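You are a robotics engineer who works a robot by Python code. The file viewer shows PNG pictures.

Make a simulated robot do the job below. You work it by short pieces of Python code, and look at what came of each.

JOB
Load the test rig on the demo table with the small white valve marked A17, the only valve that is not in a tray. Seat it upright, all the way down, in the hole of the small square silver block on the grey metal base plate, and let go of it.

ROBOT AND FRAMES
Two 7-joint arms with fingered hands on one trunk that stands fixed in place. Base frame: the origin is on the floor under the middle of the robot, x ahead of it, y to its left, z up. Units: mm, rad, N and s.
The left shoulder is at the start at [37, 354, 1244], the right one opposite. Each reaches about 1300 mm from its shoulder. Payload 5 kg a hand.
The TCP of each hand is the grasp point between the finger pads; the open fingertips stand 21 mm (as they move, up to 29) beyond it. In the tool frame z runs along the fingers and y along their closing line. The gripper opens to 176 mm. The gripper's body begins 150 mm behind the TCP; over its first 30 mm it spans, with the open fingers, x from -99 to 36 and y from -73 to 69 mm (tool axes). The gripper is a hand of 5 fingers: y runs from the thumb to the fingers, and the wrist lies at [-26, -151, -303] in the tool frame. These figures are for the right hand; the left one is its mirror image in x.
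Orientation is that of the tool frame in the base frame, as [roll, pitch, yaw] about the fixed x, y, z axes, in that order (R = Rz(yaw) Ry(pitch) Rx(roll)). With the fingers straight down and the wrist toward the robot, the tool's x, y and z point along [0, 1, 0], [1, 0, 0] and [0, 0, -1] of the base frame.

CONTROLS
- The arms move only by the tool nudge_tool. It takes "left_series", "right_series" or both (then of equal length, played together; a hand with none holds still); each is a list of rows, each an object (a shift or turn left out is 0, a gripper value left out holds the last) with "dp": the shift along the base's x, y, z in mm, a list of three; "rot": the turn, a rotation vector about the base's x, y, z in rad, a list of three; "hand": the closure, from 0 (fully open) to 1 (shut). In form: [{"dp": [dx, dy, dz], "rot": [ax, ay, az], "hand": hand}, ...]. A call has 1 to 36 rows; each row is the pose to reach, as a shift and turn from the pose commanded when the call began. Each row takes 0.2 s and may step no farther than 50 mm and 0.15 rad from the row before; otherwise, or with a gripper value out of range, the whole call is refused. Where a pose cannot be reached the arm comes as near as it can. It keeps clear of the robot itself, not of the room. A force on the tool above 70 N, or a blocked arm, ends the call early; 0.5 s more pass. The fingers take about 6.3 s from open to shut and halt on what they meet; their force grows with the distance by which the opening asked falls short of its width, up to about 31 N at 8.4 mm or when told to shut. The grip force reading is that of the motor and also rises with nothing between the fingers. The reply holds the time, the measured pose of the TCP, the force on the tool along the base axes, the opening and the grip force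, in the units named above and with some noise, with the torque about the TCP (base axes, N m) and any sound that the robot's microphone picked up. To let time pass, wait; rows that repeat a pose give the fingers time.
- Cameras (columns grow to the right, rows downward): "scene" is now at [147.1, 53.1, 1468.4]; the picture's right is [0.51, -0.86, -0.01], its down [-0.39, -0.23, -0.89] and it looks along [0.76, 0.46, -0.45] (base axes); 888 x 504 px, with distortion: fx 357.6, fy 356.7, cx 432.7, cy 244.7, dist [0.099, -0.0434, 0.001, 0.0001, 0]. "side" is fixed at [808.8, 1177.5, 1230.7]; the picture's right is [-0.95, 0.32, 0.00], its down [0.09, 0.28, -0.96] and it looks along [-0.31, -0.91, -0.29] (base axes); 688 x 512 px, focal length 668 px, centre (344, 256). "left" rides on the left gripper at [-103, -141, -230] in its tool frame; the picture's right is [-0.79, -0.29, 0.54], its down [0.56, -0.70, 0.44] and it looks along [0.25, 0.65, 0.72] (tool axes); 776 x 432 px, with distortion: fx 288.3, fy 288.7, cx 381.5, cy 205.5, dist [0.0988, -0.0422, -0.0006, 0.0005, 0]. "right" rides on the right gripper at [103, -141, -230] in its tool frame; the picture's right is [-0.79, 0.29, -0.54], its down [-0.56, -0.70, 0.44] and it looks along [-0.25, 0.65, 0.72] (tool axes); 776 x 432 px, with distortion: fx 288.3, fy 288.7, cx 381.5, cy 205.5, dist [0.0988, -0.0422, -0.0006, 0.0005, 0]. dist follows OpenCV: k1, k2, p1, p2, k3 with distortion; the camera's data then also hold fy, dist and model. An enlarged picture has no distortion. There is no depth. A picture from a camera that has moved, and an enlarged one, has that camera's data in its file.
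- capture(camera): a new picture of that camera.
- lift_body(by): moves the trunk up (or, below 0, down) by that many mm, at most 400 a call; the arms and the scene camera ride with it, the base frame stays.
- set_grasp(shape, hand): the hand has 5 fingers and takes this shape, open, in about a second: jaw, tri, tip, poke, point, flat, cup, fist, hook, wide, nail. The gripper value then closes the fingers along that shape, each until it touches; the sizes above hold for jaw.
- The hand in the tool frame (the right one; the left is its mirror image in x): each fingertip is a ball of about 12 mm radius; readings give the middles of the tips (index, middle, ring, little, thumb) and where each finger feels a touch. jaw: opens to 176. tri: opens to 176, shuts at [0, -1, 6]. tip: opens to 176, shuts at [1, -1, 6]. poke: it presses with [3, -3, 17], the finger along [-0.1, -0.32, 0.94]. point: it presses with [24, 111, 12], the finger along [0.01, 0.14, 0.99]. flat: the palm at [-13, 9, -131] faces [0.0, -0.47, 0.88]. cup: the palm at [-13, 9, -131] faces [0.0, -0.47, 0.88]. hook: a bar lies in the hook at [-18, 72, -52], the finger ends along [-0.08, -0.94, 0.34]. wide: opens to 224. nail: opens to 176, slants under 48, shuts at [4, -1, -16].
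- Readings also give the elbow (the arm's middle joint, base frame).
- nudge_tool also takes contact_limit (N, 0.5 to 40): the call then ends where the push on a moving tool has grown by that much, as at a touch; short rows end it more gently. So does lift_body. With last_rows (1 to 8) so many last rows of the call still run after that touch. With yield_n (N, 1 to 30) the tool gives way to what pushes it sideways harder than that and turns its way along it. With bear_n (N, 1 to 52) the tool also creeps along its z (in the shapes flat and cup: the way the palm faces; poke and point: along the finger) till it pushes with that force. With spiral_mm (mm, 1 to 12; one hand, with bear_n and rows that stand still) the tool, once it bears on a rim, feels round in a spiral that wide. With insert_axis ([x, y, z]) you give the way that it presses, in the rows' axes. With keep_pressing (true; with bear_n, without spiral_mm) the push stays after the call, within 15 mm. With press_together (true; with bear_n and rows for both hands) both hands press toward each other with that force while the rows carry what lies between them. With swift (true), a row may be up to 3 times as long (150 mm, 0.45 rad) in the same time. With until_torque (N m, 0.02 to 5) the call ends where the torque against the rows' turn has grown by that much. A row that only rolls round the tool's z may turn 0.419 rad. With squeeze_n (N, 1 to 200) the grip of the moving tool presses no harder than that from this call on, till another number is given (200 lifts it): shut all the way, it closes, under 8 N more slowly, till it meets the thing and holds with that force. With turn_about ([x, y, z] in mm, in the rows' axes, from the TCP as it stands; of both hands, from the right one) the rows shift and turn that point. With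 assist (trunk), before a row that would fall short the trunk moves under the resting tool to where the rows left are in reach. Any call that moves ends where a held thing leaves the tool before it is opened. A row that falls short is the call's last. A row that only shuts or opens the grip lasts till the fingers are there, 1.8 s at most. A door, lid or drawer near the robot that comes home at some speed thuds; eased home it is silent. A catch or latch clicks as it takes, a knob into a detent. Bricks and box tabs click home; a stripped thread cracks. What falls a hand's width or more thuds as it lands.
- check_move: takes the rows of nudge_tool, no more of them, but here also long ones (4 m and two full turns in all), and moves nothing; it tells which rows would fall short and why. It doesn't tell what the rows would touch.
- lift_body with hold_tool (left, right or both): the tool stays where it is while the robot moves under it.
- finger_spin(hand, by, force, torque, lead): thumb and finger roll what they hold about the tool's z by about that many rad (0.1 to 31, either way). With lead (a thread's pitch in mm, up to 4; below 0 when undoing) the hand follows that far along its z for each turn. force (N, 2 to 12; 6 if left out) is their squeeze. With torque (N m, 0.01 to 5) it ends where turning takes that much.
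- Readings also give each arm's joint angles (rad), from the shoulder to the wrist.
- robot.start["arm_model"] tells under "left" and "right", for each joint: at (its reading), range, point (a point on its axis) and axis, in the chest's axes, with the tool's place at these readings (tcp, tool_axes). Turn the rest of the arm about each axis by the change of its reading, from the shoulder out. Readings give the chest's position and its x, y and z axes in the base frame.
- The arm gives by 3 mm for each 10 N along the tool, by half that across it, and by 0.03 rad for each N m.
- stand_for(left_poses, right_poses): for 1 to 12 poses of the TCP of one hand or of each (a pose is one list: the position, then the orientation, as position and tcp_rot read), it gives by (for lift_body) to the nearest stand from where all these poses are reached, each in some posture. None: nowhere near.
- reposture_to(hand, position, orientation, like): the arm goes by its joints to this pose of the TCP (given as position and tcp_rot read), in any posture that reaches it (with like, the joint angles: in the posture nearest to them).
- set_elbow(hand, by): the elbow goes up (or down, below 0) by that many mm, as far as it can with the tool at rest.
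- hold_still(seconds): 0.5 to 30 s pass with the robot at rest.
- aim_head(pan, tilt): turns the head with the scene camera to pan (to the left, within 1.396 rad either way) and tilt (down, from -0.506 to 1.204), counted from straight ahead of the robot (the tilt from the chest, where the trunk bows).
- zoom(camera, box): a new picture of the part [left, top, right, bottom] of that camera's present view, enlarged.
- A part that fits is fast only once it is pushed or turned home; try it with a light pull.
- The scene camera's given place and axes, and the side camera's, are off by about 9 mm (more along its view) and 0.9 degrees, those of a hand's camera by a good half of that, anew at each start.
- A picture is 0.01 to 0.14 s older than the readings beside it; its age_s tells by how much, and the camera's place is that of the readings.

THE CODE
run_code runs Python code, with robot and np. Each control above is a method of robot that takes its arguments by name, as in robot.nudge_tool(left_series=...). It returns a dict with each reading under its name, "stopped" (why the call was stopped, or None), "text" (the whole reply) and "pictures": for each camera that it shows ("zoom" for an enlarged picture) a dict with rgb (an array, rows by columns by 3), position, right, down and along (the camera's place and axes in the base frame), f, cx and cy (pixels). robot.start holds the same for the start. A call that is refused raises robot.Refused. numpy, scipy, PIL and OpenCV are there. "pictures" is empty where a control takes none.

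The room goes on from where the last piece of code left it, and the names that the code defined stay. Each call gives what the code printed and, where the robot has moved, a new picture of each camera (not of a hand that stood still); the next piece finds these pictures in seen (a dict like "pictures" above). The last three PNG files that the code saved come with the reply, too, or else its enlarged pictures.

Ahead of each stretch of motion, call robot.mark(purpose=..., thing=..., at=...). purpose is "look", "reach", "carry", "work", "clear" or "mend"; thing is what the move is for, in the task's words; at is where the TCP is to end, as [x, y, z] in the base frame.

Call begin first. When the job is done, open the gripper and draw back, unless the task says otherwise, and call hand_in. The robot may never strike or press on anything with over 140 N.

Request:
begin()

```text
The code runs in /workdir/runs/start0.
clock: 0.0
left_position: [516.5, 703.6, 1142.3]
left_tcp_rot: [-3.141, -0.002, 1.575]
left_force: [-0.1, 0.6, 0.2]
left_ft_torque: [0.01, 0.0, 0.0]
left_opening: 175.5
left_finger_force: 0.2
left_shape: jaw
left_fingertips: [[-11.4, 100.3, 6.3], [19.0, 100.0, 7.1], [48.2, 100.8, -0.6], [74.6, 98.3, -31.7], [-0.5, -100.5, 3.9]]
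left_joint angles: [0.133, 1.204, 0.766, 2.138, 1.382, -1.847, 0.309]
left_elbow: [73.9, 829.4, 1091.3]
right_position: [561.7, -0.0, 1127.3]
right_tcp_rot: [3.141, 0.0, 1.57]
right_force: [0.0, 0.4, -0.3]
right_ft_torque: [0.0, 0.0, 0.0]
right_opening: 175.6
right_finger_force: 0.0
right_shape: jaw
right_fingertips: [[10.7, 100.6, 6.0], [-18.2, 99.8, 7.3], [-47.3, 100.6, 0.7], [-74.9, 98.0, -32.1], [0.3, -100.1, 3.1]]
right_joint angles: [1.721, 0.253, -1.19, 2.159, 1.183, -2.035, 1.705]
right_elbow: [523.2, -446.2, 1300.5]
trunk travel left (down, up): [-403.0, 398.0]
chest position: [35.3, 0.4, 1244.9]
chest axes: [[0.9966, 0.0, -0.0826], [0.0, 1.0, -0.0002], [0.0826, 0.0002, 0.9966]]
head pan, tilt: [0.538, 0.459]
at 0 s; pictures: scene, right, left, side
```

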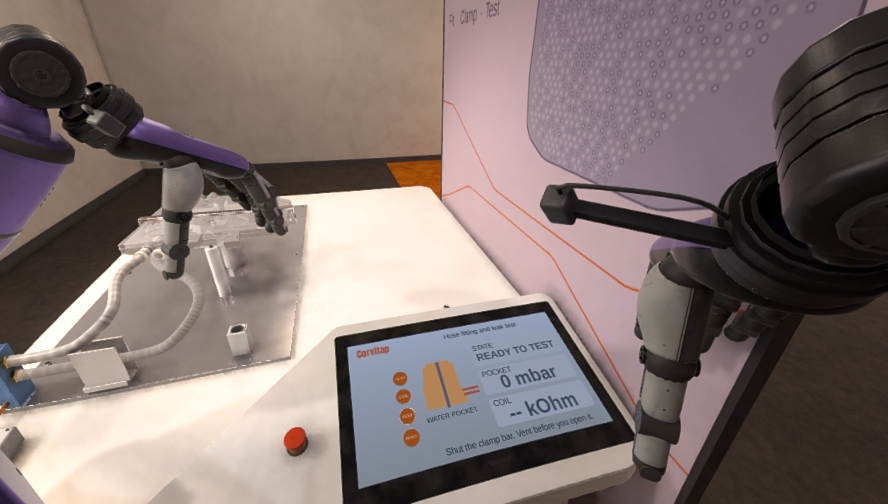

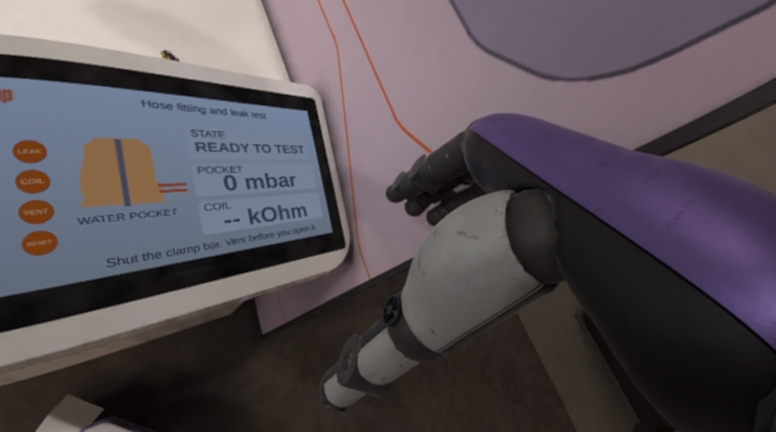

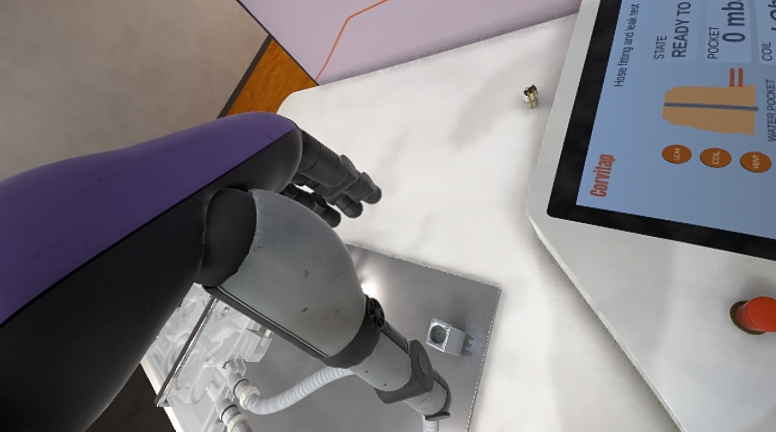

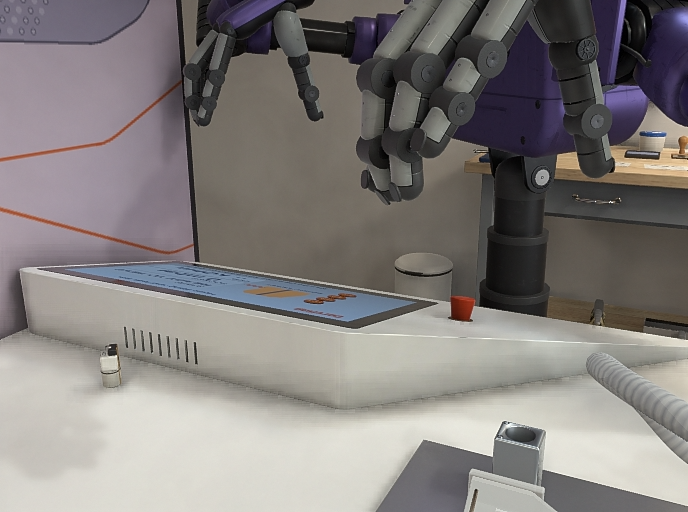

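```python
from PIL import Image
import cv2
print(robot.start.keys())
for k,p in robot.start['pictures'].items():
    print(k,{a:(np.round(b,4).tolist() if not isinstance(b,str) else b) for a,b in p.items() if a!='rgb'})
print(robot.start['arm_model'])
def Z(cam,box,name):
    r=robot.zoom(camera=cam,box=box)
    p=r['pictures']['zoom']
    Image.fromarray(p['rgb']).save(name+'.png')
    print(name,p['rgb'].shape,{a:(np.round(b,4).tolist() if not isinstance(b,str) else b) for a,b in p.items() if a!='rgb'})
    return p
zs_v=Z('side',[70,325,160,405],'zs_v')
zl_v=Z('left',[495,68,565,125],'zl_v')
zs_b=Z('side',[460,400,580,500],'zs_b')
```

```text
dict_keys(['stopped', 'text', 'clock', 'left_position', 'left_tcp_rot', 'left_force', 'left_ft_torque', 'left_opening', 'left_finger_force', 'left_shape', 'left_fingertips', 'left_joint angles', 'left_elbow', 'right_position', 'right_tcp_rot', 'right_force', 'right_ft_torque', 'right_opening', 'right_finger_force', 'right_shape', 'right_fingertips', 'right_joint angles', 'right_elbow', 'trunk travel left (down, up)', 'chest position', 'chest axes', 'head pan, tilt', 'pictures', 'arm_model'])
scene {'position': [147.1, 53.1, 1468.4], 'right': [0.5124, -0.8587, -0.0072], 'down': [-0.3933, -0.2273, -0.8909], 'along': [0.7633, 0.4593, -0.4542], 'f': 357.6, 'cx': 432.7, 'cy': 244.7, 'fy': 356.7, 'dist': [0.099, -0.0434, 0.001, 0.0001, 0.0], 'model': 'radial', 'age_s': 0.026}
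right {'position': [420.1, 103.2, 1359.7], 'right': [0.2871, -0.7909, 0.5404], 'down': [-0.702, -0.5575, -0.4432], 'along': [0.6518, -0.2521, -0.7153], 'f': 288.3, 'cx': 381.5, 'cy': 205.5, 'fy': 288.7, 'dist': [0.0988, -0.0422, -0.0006, 0.0005, 0.0], 'model': 'radial', 'age_s': 0.042}
left {'position': [375.7, 599.4, 1373.4], 'right': [-0.2858, -0.7921, -0.5394], 'down': [-0.7053, 0.5549, -0.4412], 'along': [0.6487, 0.2544, -0.7173], 'f': 288.3, 'cx': 381.5, 'cy': 205.5, 'fy': 288.7, 'dist': [0.0988, -0.0422, -0.0006, 0.0005, 0.0], 'model': 'radial', 'age_s': 0.045}
side {'position': [808.8, 1177.5, 1230.7], 'right': [-0.9468, 0.3217, 0.0], 'down': [0.094, 0.2766, -0.9564], 'along': [-0.3077, -0.9055, -0.2921], 'f': 667.8, 'cx': 344.0, 'cy': 256.0, 'age_s': 0.092}
{'left': {'at': [0.13177, 1.20463, 0.7669, 2.13838, 1.38143, -1.84673, 0.30945], 'range': [[-1.15192, 2.96706], [-0.40143, 2.56563], [-2.56563, 2.56563], [0.03491, 2.51327], [-2.86234, 2.86234], [-2.00713, 2.00713], [-3.00197, 3.00197]], 'point': [[2.3, 268.2, -0.5], [2.3, 353.9, -0.5], [10.1, 493.8, -53.5], [51.0, 829.2, -149.9], [137.5, 819.9, -25.3], [292.0, 728.2, 231.4], [329.2, 728.4, 190.9]], 'axis': [[0.0, -1.0, -0.0002], [0.9893, 0.0, 0.1456], [-0.0521, -0.9337, 0.3542], [0.7844, -0.2578, -0.5641], [-0.4931, 0.2925, -0.8193], [-0.2218, -0.9529, -0.2067], [-0.6751, -0.0029, 0.7377]], 'slides': [False, False, False, False, False, False, False], 'tcp': [471.0, 702.9, -55.5], 'tool_axes': [[-0.003, 1.0, 0.0012], [0.9955, 0.0028, 0.0952], [0.0952, 0.0015, -0.9955]]}, 'right': {'at': [1.72107, 0.25307, -1.19031, 2.15967, 1.18298, -2.03418, 1.70484], 'range': [[-1.15192, 2.96706], [-0.40143, 2.56563], [-2.56563, 2.56563], [0.03491, 2.51327], [-2.86234, 2.86234], [-2.00713, 2.00713], [-3.00197, 3.00197]], 'point':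 [[2.3, -268.6, -0.6], [2.3, -354.3, -0.6], [145.3, -391.8, 23.1], [485.2, -446.3, 93.4], [460.3, -304.9, 143.1], [338.0, -27.1, 220.9], [375.2, -27.1, 180.4]], 'axis': [[0.0, -1.0, -0.0002], [0.1637, 0.0002, -0.9865], [0.9551, -0.2504, 0.1585], [-0.2438, -0.3597, 0.9007], [-0.3904, 0.8865, 0.2484], [0.7297, 0.1334, 0.6707], [0.6767, 0.0, -0.7362]], 'slides': [False, False, False, False, False, False, False], 'tcp': [517.5, -0.8, -65.6], 'tool_axes': [[0.0002, 1.0, 0.0003], [0.9952, -0.0003, 0.0974], [0.0974, 0.0002, -0.9952]]}}
zs_v (512, 688, 3) {'position': [808.8, 1177.5, 1230.7], 'right': [-0.9468, 0.3217, 0.0], 'down': [0.094, 0.2766, -0.9564], 'along': [-0.3077, -0.9055, -0.2921], 'f': 4274.2, 'cx': 1809.6, 'cy': -441.6, 'age_s': 0.092}
zl_v (436, 776, 3) {'position': [375.7, 599.4, 1373.4], 'right': [-0.2858, -0.7921, -0.5394], 'down': [-0.7053, 0.5549, -0.4412], 'along': [0.6487, 0.2544, -0.7173], 'f': 2258.4, 'cx': -736.4, 'cy': 1042.8, 'age_s': 0.045}
zs_b (512, 688, 3) {'position': [808.8, 1177.5, 1230.7], 'right': [-0.9468, 0.3217, 0.0], 'down': [0.094, 0.2766, -0.9564], 'along': [-0.3077, -0.9055, -0.2921], 'f': 3419.3, 'cx': -557.1, 'cy': -737.3, 'age_s': 0.092}
at 0 s; pictures: zs_v.png, zl_v.png, zs_b.png
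```

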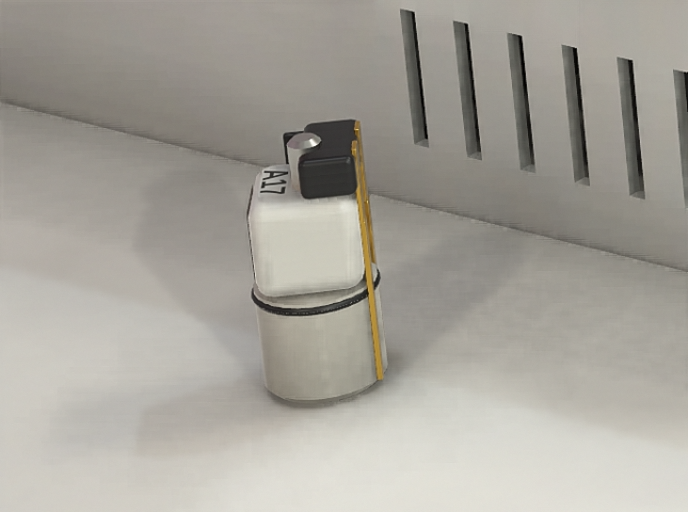

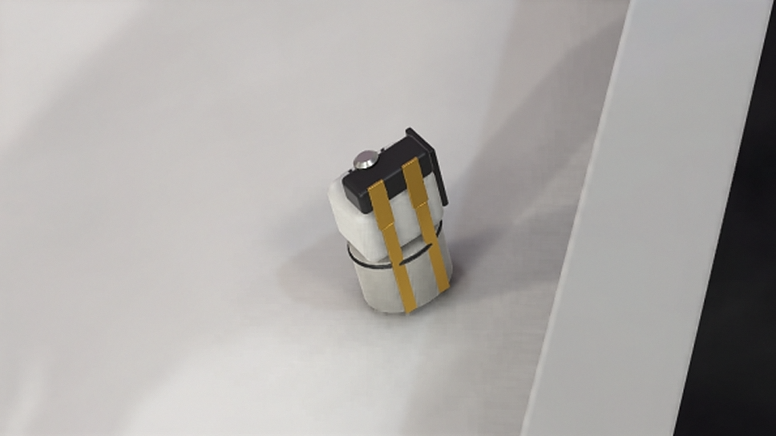

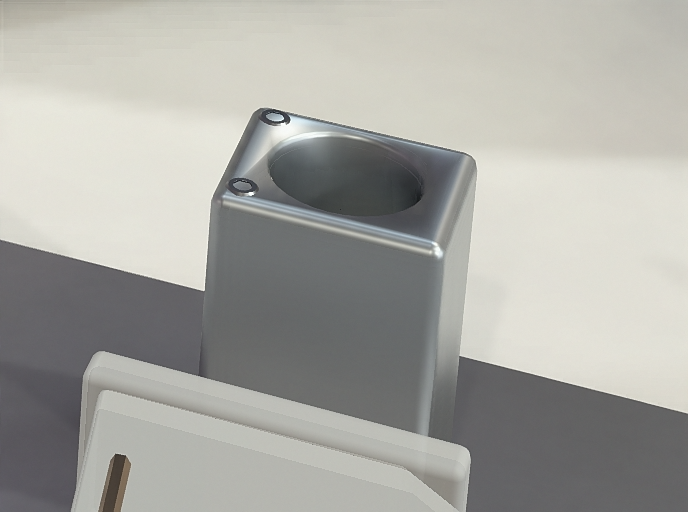

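```python
zl_b=Z('left',[405,305,485,365],'zl_b')
zc_b=Z('scene',[205,315,275,365],'zc_b')
zc_v=Z('scene',[417,290,477,324],'zc_v')
```

```text
zl_b (436, 776, 3) {'position': [375.7, 599.4, 1373.4], 'right': [-0.2858, -0.7921, -0.5394], 'down': [-0.7053, 0.5549, -0.4412], 'along': [0.6487, 0.2544, -0.7173], 'f': 2165.1, 'cx': -78.6, 'cy': -731.2, 'age_s': 0.045}
zc_b (505, 888, 3) {'position': [147.1, 53.1, 1468.4], 'right': [0.5124, -0.8587, -0.0072], 'down': [-0.3933, -0.2273, -0.8909], 'along': [0.7633, 0.4593, -0.4542], 'f': 3649.9, 'cx': 2352.7, 'cy': -694.7, 'age_s': 0.026}
zc_v (505, 888, 3) {'position': [147.1, 53.1, 1468.4], 'right': [0.5124, -0.8587, -0.0072], 'down': [-0.3933, -0.2273, -0.8909], 'along': [0.7633, 0.4593, -0.4542], 'f': 5309.2, 'cx': 232.5, 'cy': -670.9, 'age_s': 0.026}
at 0 s; pictures: zl_b.png, zc_b.png, zc_v.png
```

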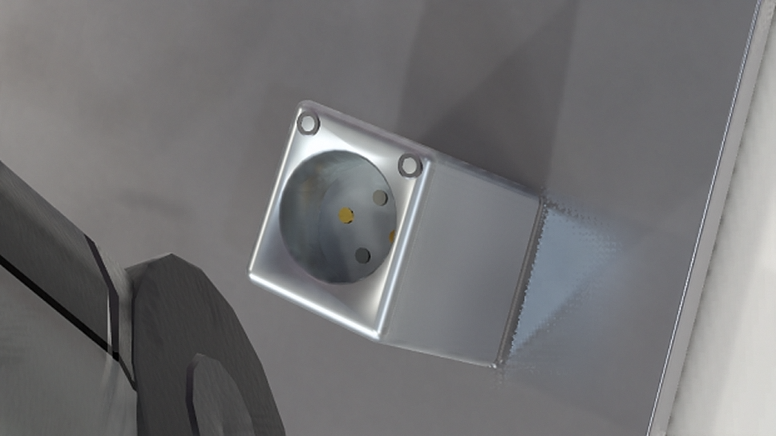

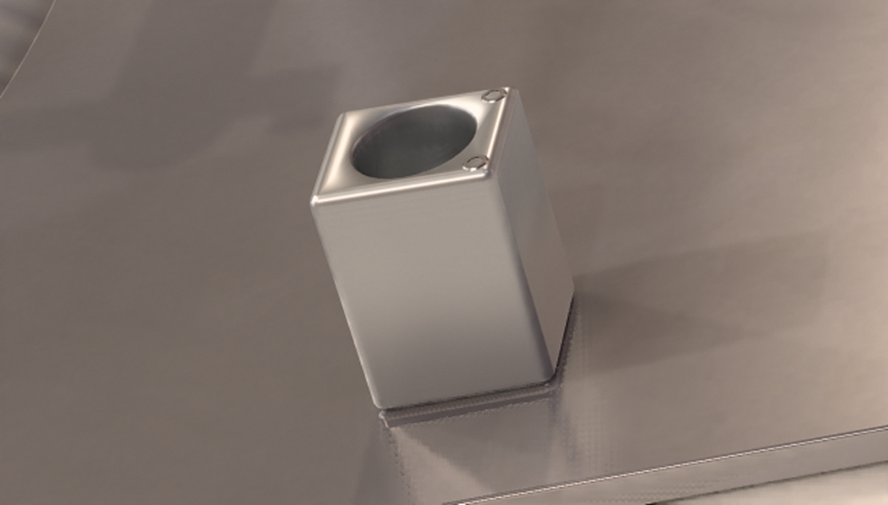

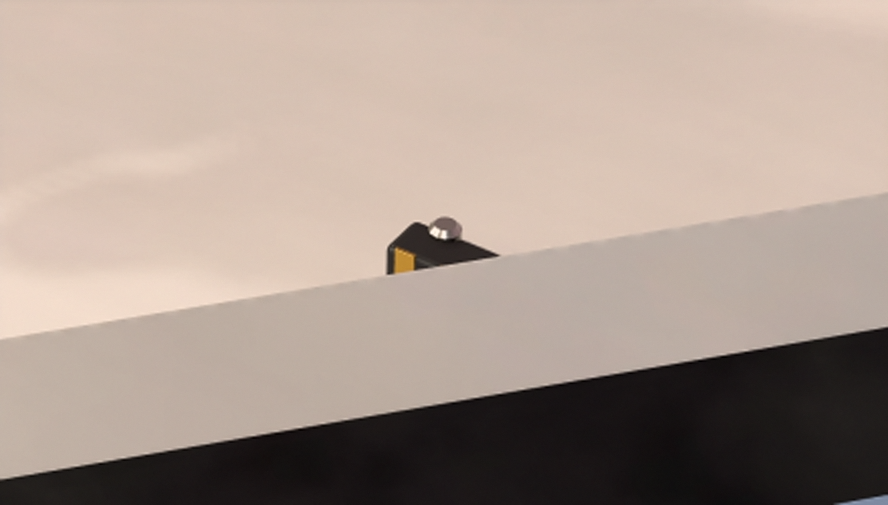

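```python
zr_v=Z('right',[140,38,200,72],'zr_v')
zc_all=Z('scene',[0,170,400,430],'zc_all')
zl_all=Z('left',[130,200,560,432],'zl_all')
```

```text
zr_v (436, 776, 3) {'position': [420.1, 103.2, 1359.7], 'right': [0.2871, -0.7909, 0.5404], 'down': [-0.702, -0.5575, -0.4432], 'along': [0.6518, -0.2521, -0.7153], 'f': 3699.8, 'cx': 2973.7, 'cy': 2054.1, 'age_s': 0.042}
zc_all (505, 888, 3) {'position': [147.1, 53.1, 1468.4], 'right': [0.5124, -0.8587, -0.0072], 'down': [-0.3933, -0.2273, -0.8909], 'along': [0.7633, 0.4593, -0.4542], 'f': 705.3, 'cx': 882.2, 'cy': 147.0, 'age_s': 0.026}
zl_all (436, 776, 3) {'position': [375.7, 599.4, 1373.4], 'right': [-0.2858, -0.7921, -0.5394], 'down': [-0.7053, 0.5549, -0.4412], 'along': [0.6487, 0.2544, -0.7173], 'f': 541.2, 'cx': 450.9, 'cy': 19.2, 'age_s': 0.045}
at 0 s; pictures: zr_v.png, zc_all.png, zl_all.png
```

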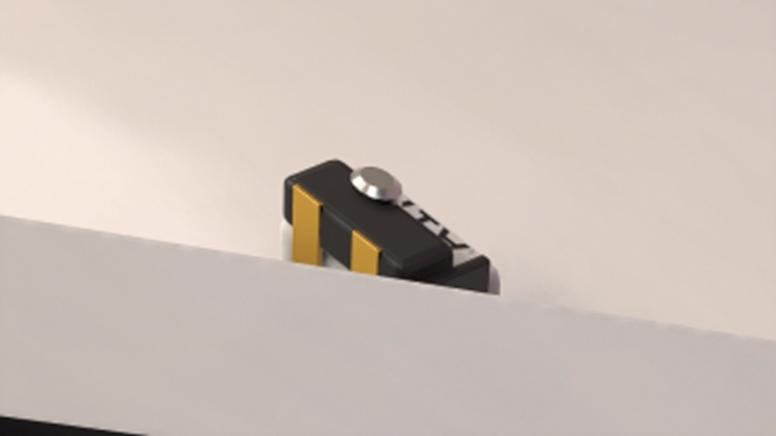

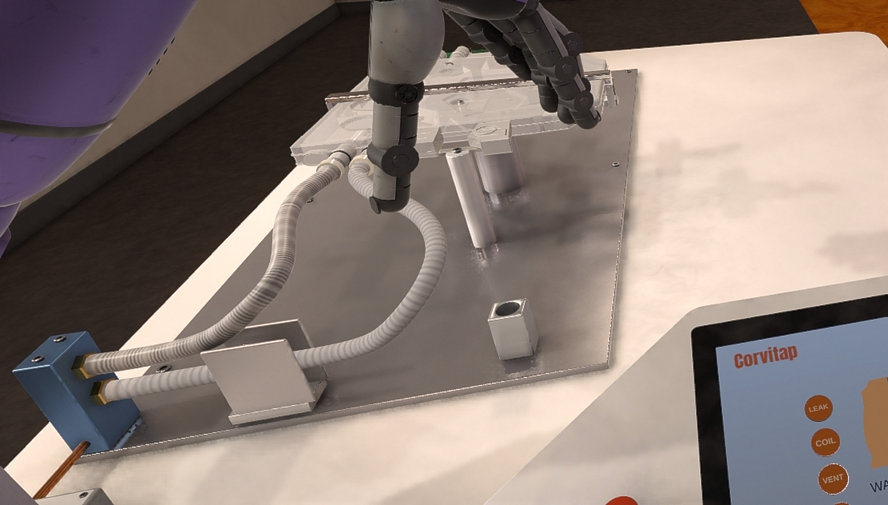

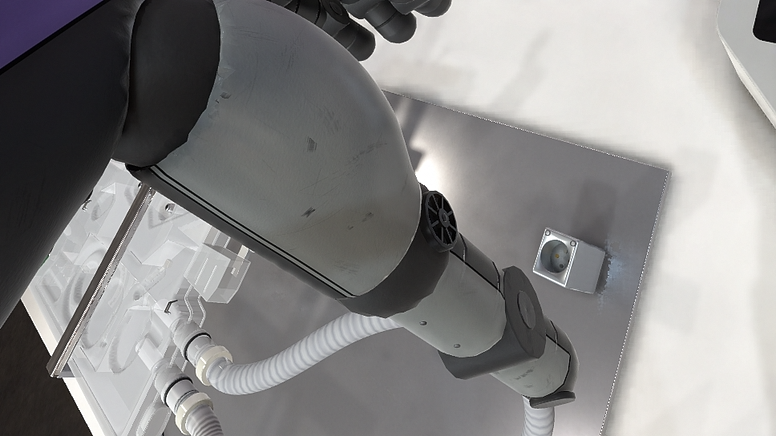

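```python
from scipy.spatial.transform import Rotation as Rot
from scipy.optimize import least_squares
np.set_printoptions(precision=2,suppress=True,linewidth=160)
def camR(p):
    M=np.array([p['right'],p['down'],p['along']],float).T
    U,S,Vt=np.linalg.svd(M); return U@Vt
def npt(p,uv):
    if p.get('dist') is not None:
        K=np.array([[p['f'],0,p['cx']],[0,p.get('fy',p['f']),p['cy']],[0,0,1.]])
        return cv2.undistortPoints(np.array([[uv]],float),K,np.array(p['dist'],float))[0,0]
    return np.array([(uv[0]-p['cx'])/p['f'],(uv[1]-p['cy'])/p['f']])
def ray(p,uv):
    d=camR(p)@np.r_[npt(p,uv),1]; return np.array(p['position'],float),d/np.linalg.norm(d)
def tri(*obs):
    A=np.zeros((3,3));b=np.zeros(3);rs=[ray(p,uv) for p,uv in obs]
    for o,d in rs:
        M=np.eye(3)-np.outer(d,d);A+=M;b+=M@o
    X=np.linalg.solve(A,b)
    return X,np.array([np.linalg.norm(np.cross(X-o,d)) for o,d in rs])
def onz(p,uv,z):
    o,d=ray(p,uv); return o+d*(z-o[2])/d[2]
def proj(p,X):
    X=np.atleast_2d(X).astype(float)
    c=(X-np.array(p['position']))@camR(p)
    if p.get('dist') is not None:
        K=np.array([[p['f'],0,p['cx']],[0,p.get('fy',p['f']),p['cy']],[0,0,1.]])
        return cv2.projectPoints(c,np.zeros(3),np.zeros(3),K,np.array(p['dist'],float))[0][:,0]
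    return c[:,:2]/c[:,2:]*p['f']+[p['cx'],p['cy']]
S0=robot.start['pictures']
print('pin',tri((zs_v,(304,139)),(zl_v,(366,158)),(zc_v,(446,224)),(zr_v,(376,178))))
print('pin side/left',tri((zs_v,(304,139)),(zl_v,(366,158))))
print('pin left/right',tri((zr_v,(376,178)),(zl_v,(366,158))))
print('hole',tri((zs_b,(346,174)),(zl_b,(338,217)),(zc_b,(414,141))))
print('screwA',tri((zs_b,(275,117)),(zl_b,(410,165)),(zc_b,(475,162))))
print('screwB',tri((zs_b,(243,185)),(zl_b,(308,123)),(zc_b,(493,95))))
print('plate corner',tri((S0['side'],(425,440)),(S0['left'],(500,288)),(S0['scene'],(292,357))))
print('red',tri((S0['side'],(462,298)),(S0['left'],(768,314)),(S0['scene'],(295,437))))
print('screen TL',tri((S0['side'],(353,329)),(S0['left'],(547,215)),(S0['scene'],(335,337))))
print('screen TR',tri((S0['side'],(37,268)),(S0['right'],(316,98)),(S0['scene'],(549,301))))
for k in S0: Image.fromarray(S0[k]['rgb']).save('s0_%s.jpg'%k)
zs_all1=Z('side',[0,230,360,450],'zs_all1')
zs_all2=Z('side',[320,240,688,512],'zs_all2')
zl_con=Z('left',[480,0,776,260],'zl_con')
```

```text
pin (array([833.07, 407.74, 903.  ]), array([ 6.7 , 11.42, 14.29,  7.53]))
pin side/left (array([840.36, 392.58, 894.09]), array([1.13, 1.13]))
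pin left/right (array([826.16, 400.26, 915.81]), array([3.89, 3.89]))
hole (array([495.83, 757.92, 923.12]), array([11.78,  8.29, 19.73]))
screwA (array([498.1 , 739.29, 923.59]), array([11.53,  8.33, 19.47]))
screwB (array([514.75, 756.29, 923.86]), array([11.54,  8.62, 19.71]))
plate corner (array([533.97, 649.14, 858.63]), array([ 8.81,  7.57, 15.71]))
red (array([380.44, 440.69, 918.76]), array([11.23,  5.  , 15.47]))
screen TL (array([568.64, 535.71, 939.15]), array([11.15,  8.14, 16.43]))
screen TR (array([932.6 , 184.4 , 938.61]), array([1.61, 9.78, 8.29]))
zs_all1 (512, 688, 3) {'position': [808.8, 1177.5, 1230.7], 'right': [-0.9468, 0.3217, 0.0], 'down': [0.094, 0.2766, -0.9564], 'along': [-0.3077, -0.9055, -0.2921], 'f': 1276.3, 'cx': 657.4, 'cy': 95.5, 'age_s': 0.092}
zs_all2 (512, 688, 3) {'position': [808.8, 1177.5, 1230.7], 'right': [-0.9468, 0.3217, 0.0], 'down': [0.094, 0.2766, -0.9564], 'along': [-0.3077, -0.9055, -0.2921], 'f': 1248.6, 'cx': 44.9, 'cy': 33.4, 'age_s': 0.092}
zl_con (436, 776, 3) {'position': [375.7, 599.4, 1373.4], 'right': [-0.2858, -0.7921, -0.5394], 'down': [-0.7053, 0.5549, -0.4412], 'along': [0.6487, 0.2544, -0.7173], 'f': 485.5, 'cx': -24.1, 'cy': 345.7, 'age_s': 0.045}
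at 0 s; pictures: zs_all1.png, zs_all2.png, zl_con.png
```

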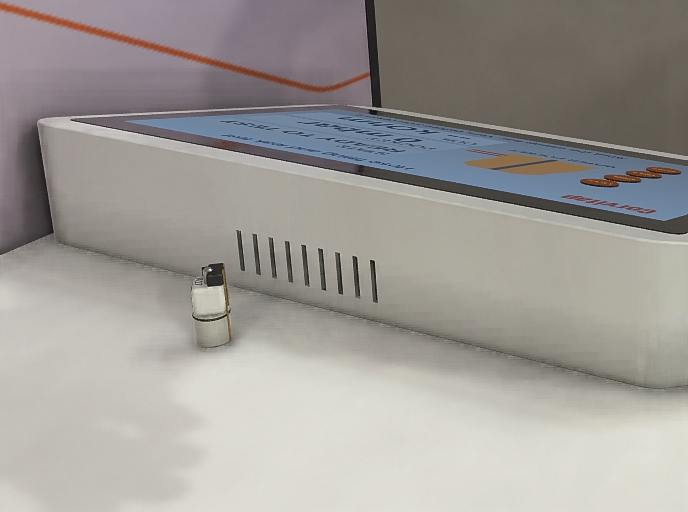

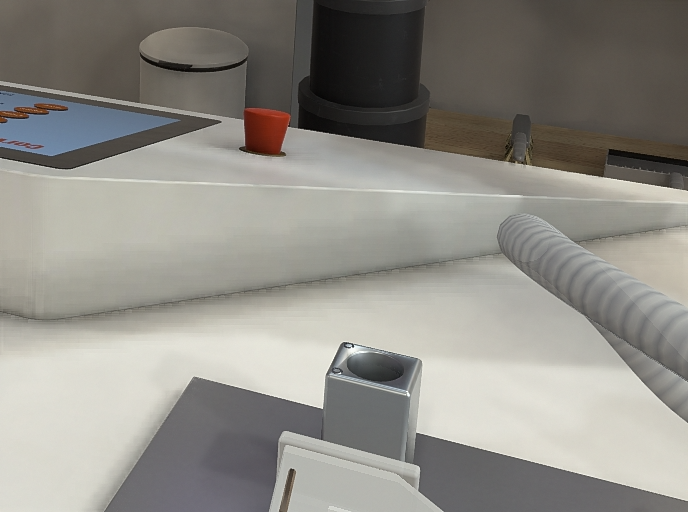

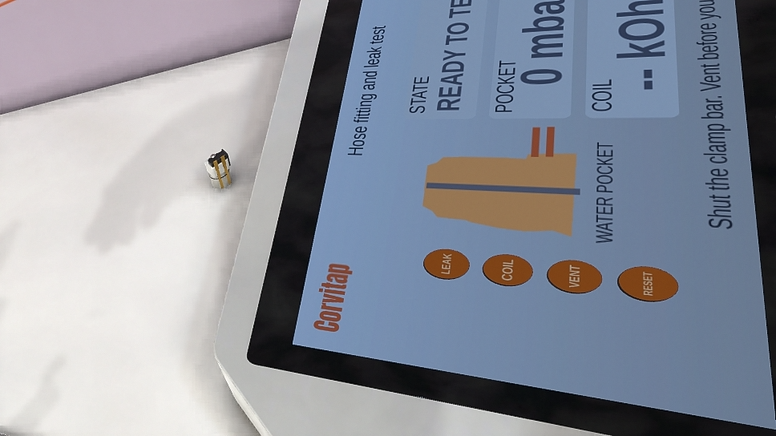

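```python
def Z(cam,box,name,save=True):
    r=robot.zoom(camera=cam,box=box)
    p=r['pictures']['zoom']; p['cam']=cam
    if save: Image.fromarray(p['rgb']).save(name+'.png')
    return p
for p,c in [(zs_v,'side'),(zl_v,'left'),(zs_b,'side'),(zl_b,'left'),(zc_b,'scene'),(zc_v,'scene'),(zr_v,'right'),(zc_all,'scene'),(zl_all,'left'),(zs_all1,'side'),(zs_all2,'side'),(zl_con,'left')]: p['cam']=c
for k in S0: S0[k]['cam']=k
zc_s=Z('scene',[270,290,646,504],'zc_s')
zr_s=Z('right',[0,40,380,330],'zr_s')
zs_s=Z('side',[280,260,480,360],'zs_s')
```

```text
at 0 s; pictures: zc_s.png, zr_s.png, zs_s.png
```

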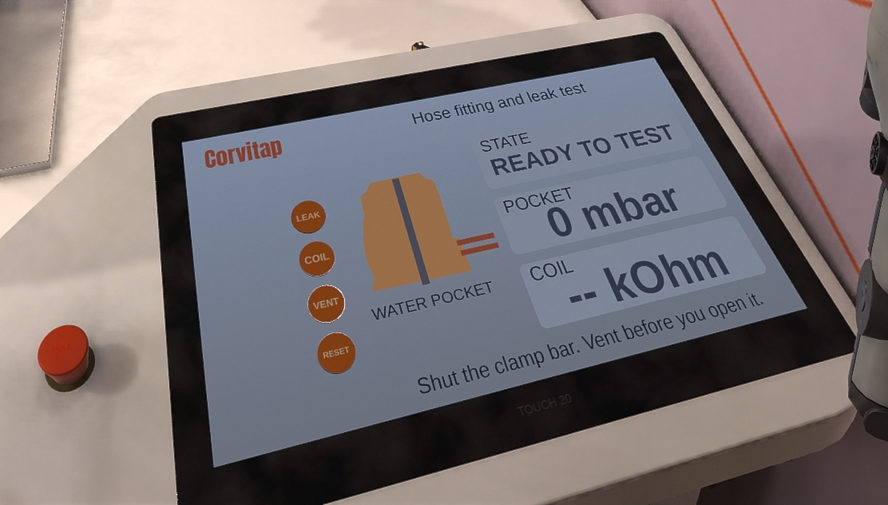

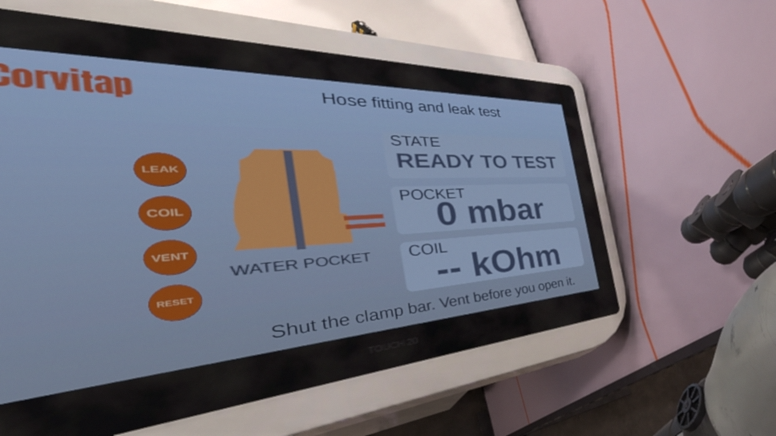

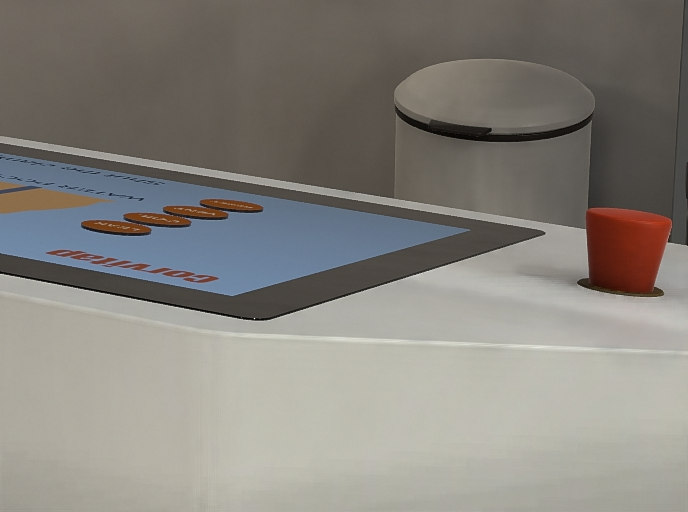

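```python
zs_s2=Z('side',[10,235,210,335],'zs_s2')
zs_lh=Z('side',[340,0,660,220],'zs_lh')
zc_lh=Z('scene',[130,160,330,290],'zc_lh')
def toolR(r,h='left'): return Rot.from_euler('xyz',r[h+'_tcp_rot']).as_matrix()
def tips(r,h='left'): return np.array(r[h+'_position'])+np.array(r[h+'_fingertips'])@toolR(r,h).T
print(tips(robot.start)); print(proj(zs_lh,tips(robot.start))); print(proj(zc_lh,tips(robot.start)))
print(proj(S0['left'],tips(robot.start)))
print(proj(S0['side'],tips(robot.start,'right')))
```

```text
[[ 616.84  692.63 1135.92]
 [ 616.41  723.03 1135.18]
 [ 617.1   752.22 1142.94]
 [ 614.5   778.55 1174.09]
 [ 416.    702.69 1138.46]]
[[ 78.93 382.45]
 [112.1  399.43]
 [145.2  392.33]
 [191.08 306.05]
 [553.25 351.51]]
[[675.74 269.5 ]
 [639.78 260.1 ]
 [605.05 237.6 ]
 [561.03 181.54]
 [314.45 415.43]]
[[369.43 194.31]
 [350.72 208.65]
 [328.81 218.5 ]
 [294.63 221.5 ]
 [426.49 384.  ]]
[[204.56 119.37]
 [202.88 118.6 ]
 [200.07 113.35]
 [198.46  93.45]
 [316.28 113.83]]
at 0 s; pictures: zs_s2.png, zs_lh.png, zc_lh.png
```

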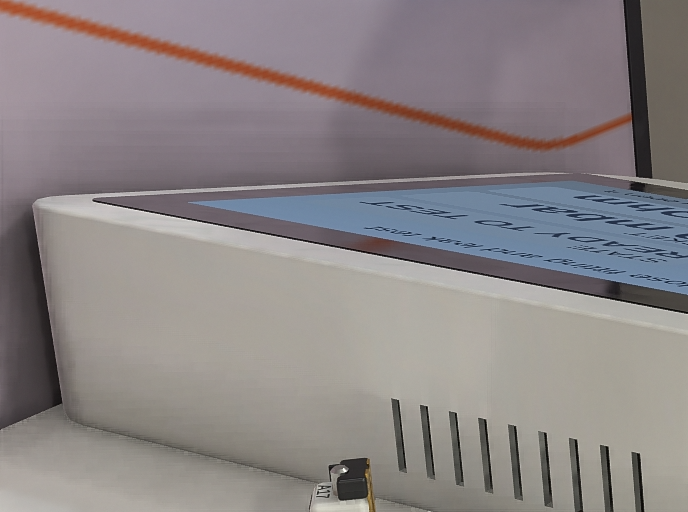

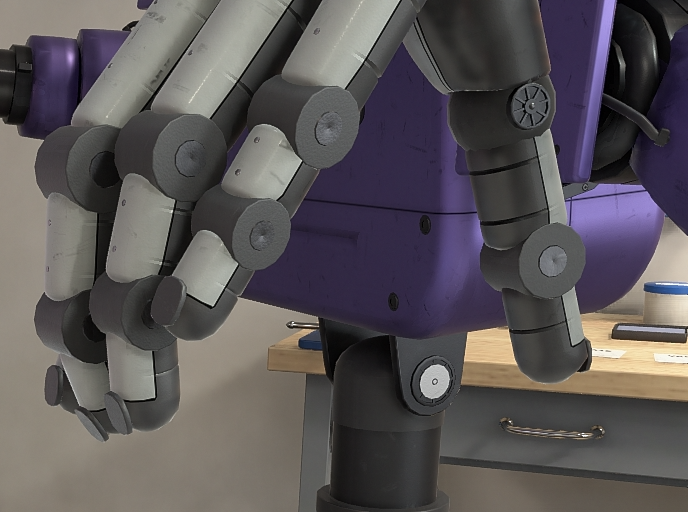

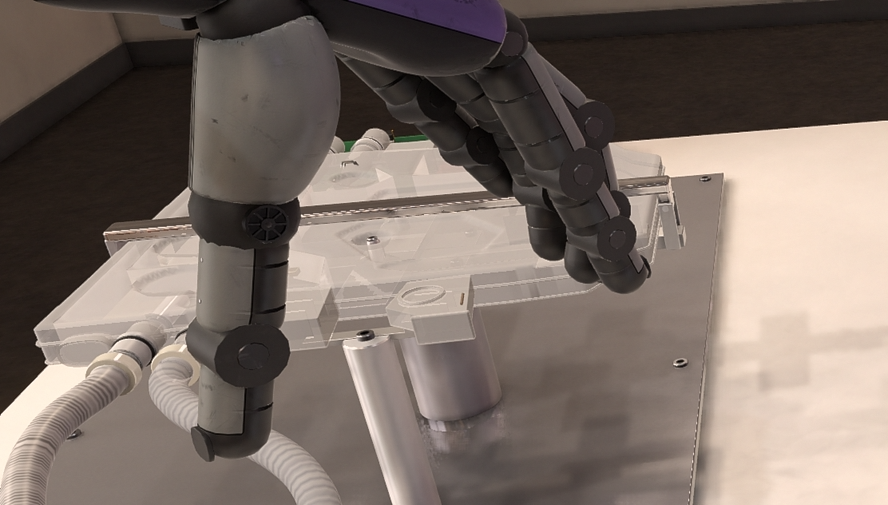

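```python
OBS={
'pin':[(zs_v,(304,139)),(zl_v,(366,158)),(zc_v,(446,224)),(zr_v,(376,178))],
'hole':[(zs_b,(346,174)),(zl_b,(338,217)),(zc_b,(414,141))],
'scA':[(zs_b,(275,117)),(zl_b,(410,165)),(zc_b,(475,162))],
'scB':[(zs_b,(243,185)),(zl_b,(308,123)),(zc_b,(493,95))],
'plate':[(zs_all2,(194,377)),(zl_all,(670,171)),(zc_all,(608,364))],
'red':[(zs_s,(629,215)),(zc_s,(63,349))],
'TL':[(zs_s,(231,296)),(zc_s,(182,142)),(zl_con,(293,344))],
'TR':[(zs_s2,(188,202)),(zc_s,(654,58)),(zr_s,(561,104))],
'BR':[(zc_s,(807,308)),(zr_s,(599,289))],
'BL':[(zs_s,(471,230)),(zc_s,(214,467))],
'leak':[(zs_s,(116,227)),(zc_s,(308,217)),(zl_con,(446,264)),(zr_s,(160,169))],
'coil':[(zs_s,(157,219)),(zc_s,(317,258)),(zl_con,(507,270)),(zr_s,(165,213))],
'vent':[(zs_s,(196,212)),(zc_s,(326,303)),(zl_con,(574,277)),(zr_s,(170,257))],
'reset':[(zs_s,(231,205)),(zc_s,(336,353)),(zl_con,(648,284)),(zr_s,(175,302))],
}
T0=tips(robot.start); T0r=tips(robot.start,'right')
KNOWN=[(zs_lh,(547,349),T0[4],2.5),(zs_lh,(148,402),T0[2],2.5),(zs_lh,(195,310),T0[3],2.5),
(zc_lh,(236,428),T0[4],2.5),(zc_lh,(622,270),T0[0],2.5),(zc_lh,(586,262),T0[1],2.5),(zc_lh,(550,240),T0[2],2.5),
(S0['side'],(314,114),T0r[4],3),(S0['left'],(371,195),T0[0],2.5),(S0['left'],(353,208),T0[1],2.5),(S0['left'],(332,217),T0[2],2.5)]
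CAMS=['scene','side','left','right']
CORR={c:np.zeros(6) for c in CAMS}
def fix(p,corr=None):
    c=(corr or CORR)[p['cam']]; R=camR(p); q={k:v for k,v in p.items()}
    q['position']=np.array(p['position'])+R@c[:3]
    R2=R@Rot.from_rotvec(c[3:]).as_matrix()
    q['right'],q['down'],q['along']=R2.T
    return q
def bundle(verbose=True,extra=None):
    names=list(OBS)
    pre={}
    def P(p,uv):
        k=(id(p),tuple(uv))
        if k not in pre: pre[k]=(np.array(p['position'],float),camR(p),npt(p,uv))
        return pre[k]
    x0=np.r_[np.concatenate([CORR[c] for c in CAMS]),np.concatenate([tri(*[(fix(p),uv) for p,uv in OBS[n]])[0] for n in names])]
    def res(x,show=False):
        C={c:(x[6*i:6*i+3],Rot.from_rotvec(x[6*i+3:6*i+6]).as_matrix()) for i,c in enumerate(CAMS)}
        X=x[24:].reshape(-1,3); r=[]
        def e(p,uv,Xp):
            o,R,n=P(p,uv); t,dR=C[p['cam']]
            c=dR.T@(R.T@(Xp-o)-t)
            return (c[:2]/c[2]-n)*c[2],c[2]
        for n,Xp in zip(names,X):
            for p,uv in OBS[n]:
                d,z=e(p,uv,Xp); s=np.hypot(0.35,1.0*z/p['f']); r+=list(d/s)
                if show and np.abs(d/s).max()>1.5: print('  ',n,p['cam'],d)
        for p,uv,Xp,s in KNOWN:
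            d,z=e(p,uv,Xp); r+=list(d/s)
            if show: print('  known',p['cam'],d)
        for i,c in enumerate(CAMS):
            k=1 if c in('scene','side') else .55
            r+=list(x[6*i:6*i+3]/(np.array([6,6,10])*k))+list(x[6*i+3:6*i+6]/(0.012*k))
        if extra: r+=list(extra(dict(zip(names,X))))
        return np.array(r)
    s=least_squares(res,x0,x_scale='jac',loss='soft_l1',f_scale=2)
    cov=np.linalg.inv(s.jac.T@s.jac); sd=np.sqrt(np.diag(cov))
    for i,c in enumerate(CAMS):
        CORR[c]=s.x[6*i:6*i+6]; print(c,CORR[c][:3],np.degrees(CORR[c][3:]),'sd',sd[6*i:6*i+3],np.degrees(sd[6*i+3:6*i+6]))
    if verbose: res(s.x,True)
    PT=dict(zip(names,s.x[24:].reshape(-1,3)))
    for i,n in enumerate(names): print(n,PT[n],sd[24+3*i:27+3*i])
    print('cost',s.cost,len(s.fun)-len(s.x))
    return PT
PT=bundle()
```

```text
scene [ 3.86 -5.36 21.72] [-0.17  1.07 -0.06] sd [3.31 3.3  3.87] [0.25 0.19 0.21]
side [-2.82 -1.22 -4.89] [-0.02  0.23  0.33] sd [2.41 2.43 4.09] [0.19 0.18 0.25]
left [-0.05  1.    8.19] [ 0.12 -0.55 -0.03] sd [2.   1.73 2.1 ] [0.23 0.28 0.19]
right [0.77 2.79 3.97] [-0.38 -0.02  0.1 ] sd [2.87 2.73 2.33] [0.23 0.28 0.21]
  known side [0.34 1.54]
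  known side [-0.81 -1.86]
  known side [-1.26  0.37]
  known scene [ 0.44 -0.71]
  known scene [0.85 1.29]
  known scene [0.22 0.22]
  known scene [ 0.23 -0.63]
  known side [0.73 1.74]
  known left [ 1.13 -1.46]
  known left [-0.19  0.56]
  known left [-1.83  1.84]
pin [840.52 403.37 900.21] [2.46 2.11 2.56]
hole [508.72 757.32 921.36] [1.52 1.78 1.84]
scA [510.79 738.68 921.9 ] [1.5  1.72 1.82]
scB [527.41 755.41 922.04] [1.52 1.77 1.83]
plate [545.24 648.33 858.16] [1.73 1.77 2.2 ]
red [391.42 442.76 918.48] [1.81 2.04 2.  ]
TL [573.76 497.01 931.51] [1.58 1.71 1.88]
TR [896.27 173.85 932.12] [2.86 3.03 2.99]
BR [723.54   1.83 872.39] [5.99 3.9  7.42]
BL [401.75 324.34 870.84] [2.02 2.35 2.37]
leak [576.38 367.81 910.29] [1.75 2.07 2.13]
coil [551.79 343.02 901.76] [1.77 2.16 2.18]
vent [526.96 318.4  893.12] [1.82 2.25 2.25]
reset [502.16 293.34 884.48] [1.88 2.35 2.32]
cost 11.661170852601813 68
at 0 s; pictures: none, as the robot has not moved
```

```python
def T(*obs): 
    X,e=tri(*[(fix(p),uv) for p,uv in obs]); return X,e
# strips top corners
print('strip1 top',T((zs_v,(353,143)),(zl_v,(376,184)),(zr_v,(308,194))))
print('strip2 top',T((zs_v,(357,124)),(zl_v,(409,161)),(zr_v,(367,240))))
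print('strip1 bottom',T((zs_v,(380,379)),(zl_v,(411,311))))
zs_v2=Z('side',[85,338,137,394],'zs_v2')
zl_v2=Z('left',[512,80,550,114],'zl_v2')
zl_b2=Z('left',[422,316,458,352],'zl_b2')
for p in (zs_v2,zl_v2,zl_b2): print(p['f'],p['cx'],p['cy'])
f=fix(zl_b)
for uv in [(301,99),(436,152),(381,343),(247,276)]: print('block corner',onz(f,uv,921.3))
for uv in [(338,150),(397,215),(338,284),(279,217)]: print('hole rim',onz(f,uv,921.3),np.linalg.norm(onz(f,uv,921.3)-PT['hole']))
print('block foot',T((zl_b,(497,367)),(zc_b,(378,408))),T((zl_b,(543,199)),(zc_b,(553,380))))
```

```text
strip1 top (array([831.85, 406.37, 899.14]), array([0.24, 0.08, 0.21]))
strip2 top (array([831.19, 397.44, 899.18]), array([0.06, 0.34, 0.31]))
strip1 bottom (array([831.97, 406.36, 850.77]), array([0.01, 0.01]))
6105.9 2474.3 -749.7
3699.8 -1468.1 1563.4
3614.7 -330.8 -1358.5
block corner [532.72 755.04 921.3 ]
block corner [510.9  732.76 921.3 ]
block corner [484.32 759.01 921.3 ]
block corner [506.69 780.61 921.3 ]
hole rim [520.14 751.82 921.3 ] 12.677016737409515
hole rim [503.79 745.58 921.3 ] 12.733020105298095
hole rim [497.42 762.76 921.3 ] 12.542042637862012
hole rim [513.95 769.33 921.3 ] 13.096095033909737
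block foot (array([483.84, 757.15, 862.5 ]), array([0.16, 0.16])) (array([509.9 , 732.24, 861.09]), array([0.41, 0.41]))
at 0 s; pictures: zs_v2.png, zl_v2.png, zl_b2.png
```

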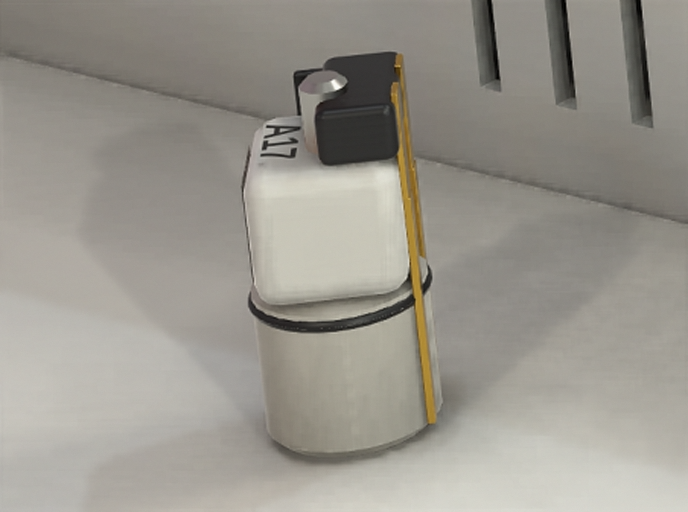

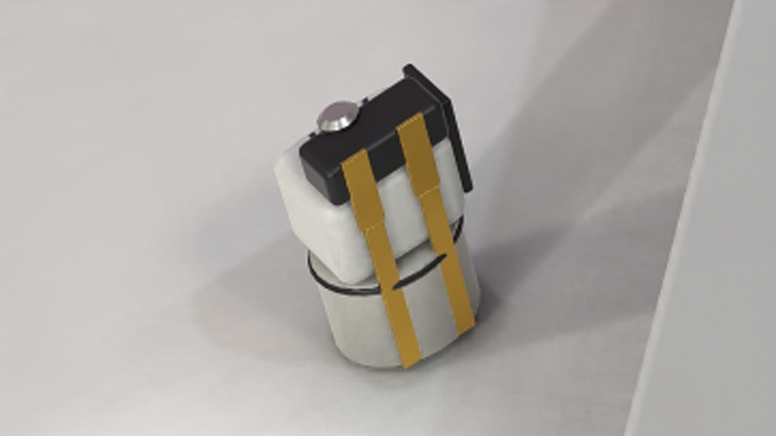

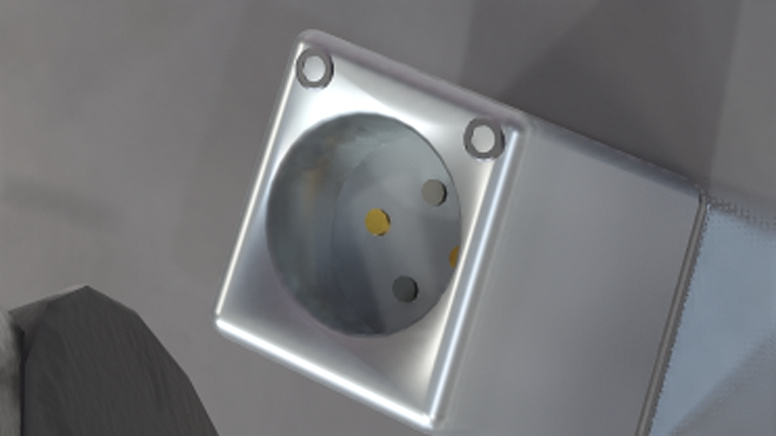

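```python
# hole depth
o,d=ray(fix(zl_b2),(418,240)); hc=onz(fix(zl_b2),(364,224),921.3); print('hole c',hc)
t=((hc-o)[:2]@d[:2])/(d[:2]@d[:2]); print('floor',o+t*d)
# console rear top edge / foot
for uv in [(58,245),(300,312),(640,386)]: print('console foot',onz(fix(zs_all1),uv,850))
for uv in [(298,5),(262,160),(217,340)]: print('console top edge',onz(fix(zl_con),uv,945))
print('post top',T((zc_lh,(365,335)),(zl_all,(171,306))))
print('acrylic tab',T((zc_lh,(462,298)),(zs_all2,(289,490))))
def circ(c,r,n=60):
    a=np.linspace(0,2*np.pi,n); return np.c_[c[0]+r*np.cos(a),c[1]+r*np.sin(a),np.full(n,c[2])]
def valve_lines(c,R,box=(10.2,11,21,41),r=12):
    L=[circ([0,0,0],r),circ([0,0,18.5],r+.6),np.array([[0,0,0],[0,0,50.]])]
    a,b,z0,z1=box
    for z in(z0,z1): L.append(np.array([[a,b,z],[-a,b,z],[-a,-b,z],[a,-b,z],[a,b,z]]))
    for sx in(1,-1):
        for sy in(1,-1): L.append(np.array([[sx*a,sy*b,z0],[sx*a,sy*b,z1]]))
    return [l@R.T+c for l in L]
def overlay(p,lines,name,col=(0,255,0),s=1):
    im=np.ascontiguousarray(p['rgb']).copy()
    if s!=1: im=cv2.resize(im,None,fx=s,fy=s,interpolation=cv2.INTER_CUBIC)
    for l in lines:
        cv2.polylines(im,[np.round(proj(fix(p),l)*s*16).astype(np.int32)],False,col,1,cv2.LINE_AA,4)
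    Image.fromarray(im).save(name+'.png')
Rv=Rot.from_euler('z',-4.2,degrees=True).as_matrix()
vc=np.array([840.6,401.5,850.2])
overlay(zs_v2,valve_lines(vc,Rv),'o1'); overlay(zl_v2,valve_lines(vc,Rv),'o2'); overlay(zr_v,valve_lines(vc,Rv),'o3')
```

```text
hole c [508.72 757.43 921.3 ]
floor [508.84 757.33 904.84]
console foot [949.99 203.96 850.  ]
console foot [787.52 378.49 850.  ]
console foot [605.5  544.97 850.  ]
console top edge [912.7 240.8 945. ]
console top edge [750.7  398.26 945.  ]
console top edge [606.03 542.47 945.  ]
post top (array([ 688.62, 1213.52,  926.42]), array([36.78, 36.78]))
acrylic tab (array([ 670.65,  951.55, 1034.17]), array([0.21, 0.21]))
at 0 s; pictures: o1.png, o2.png, o3.png
```

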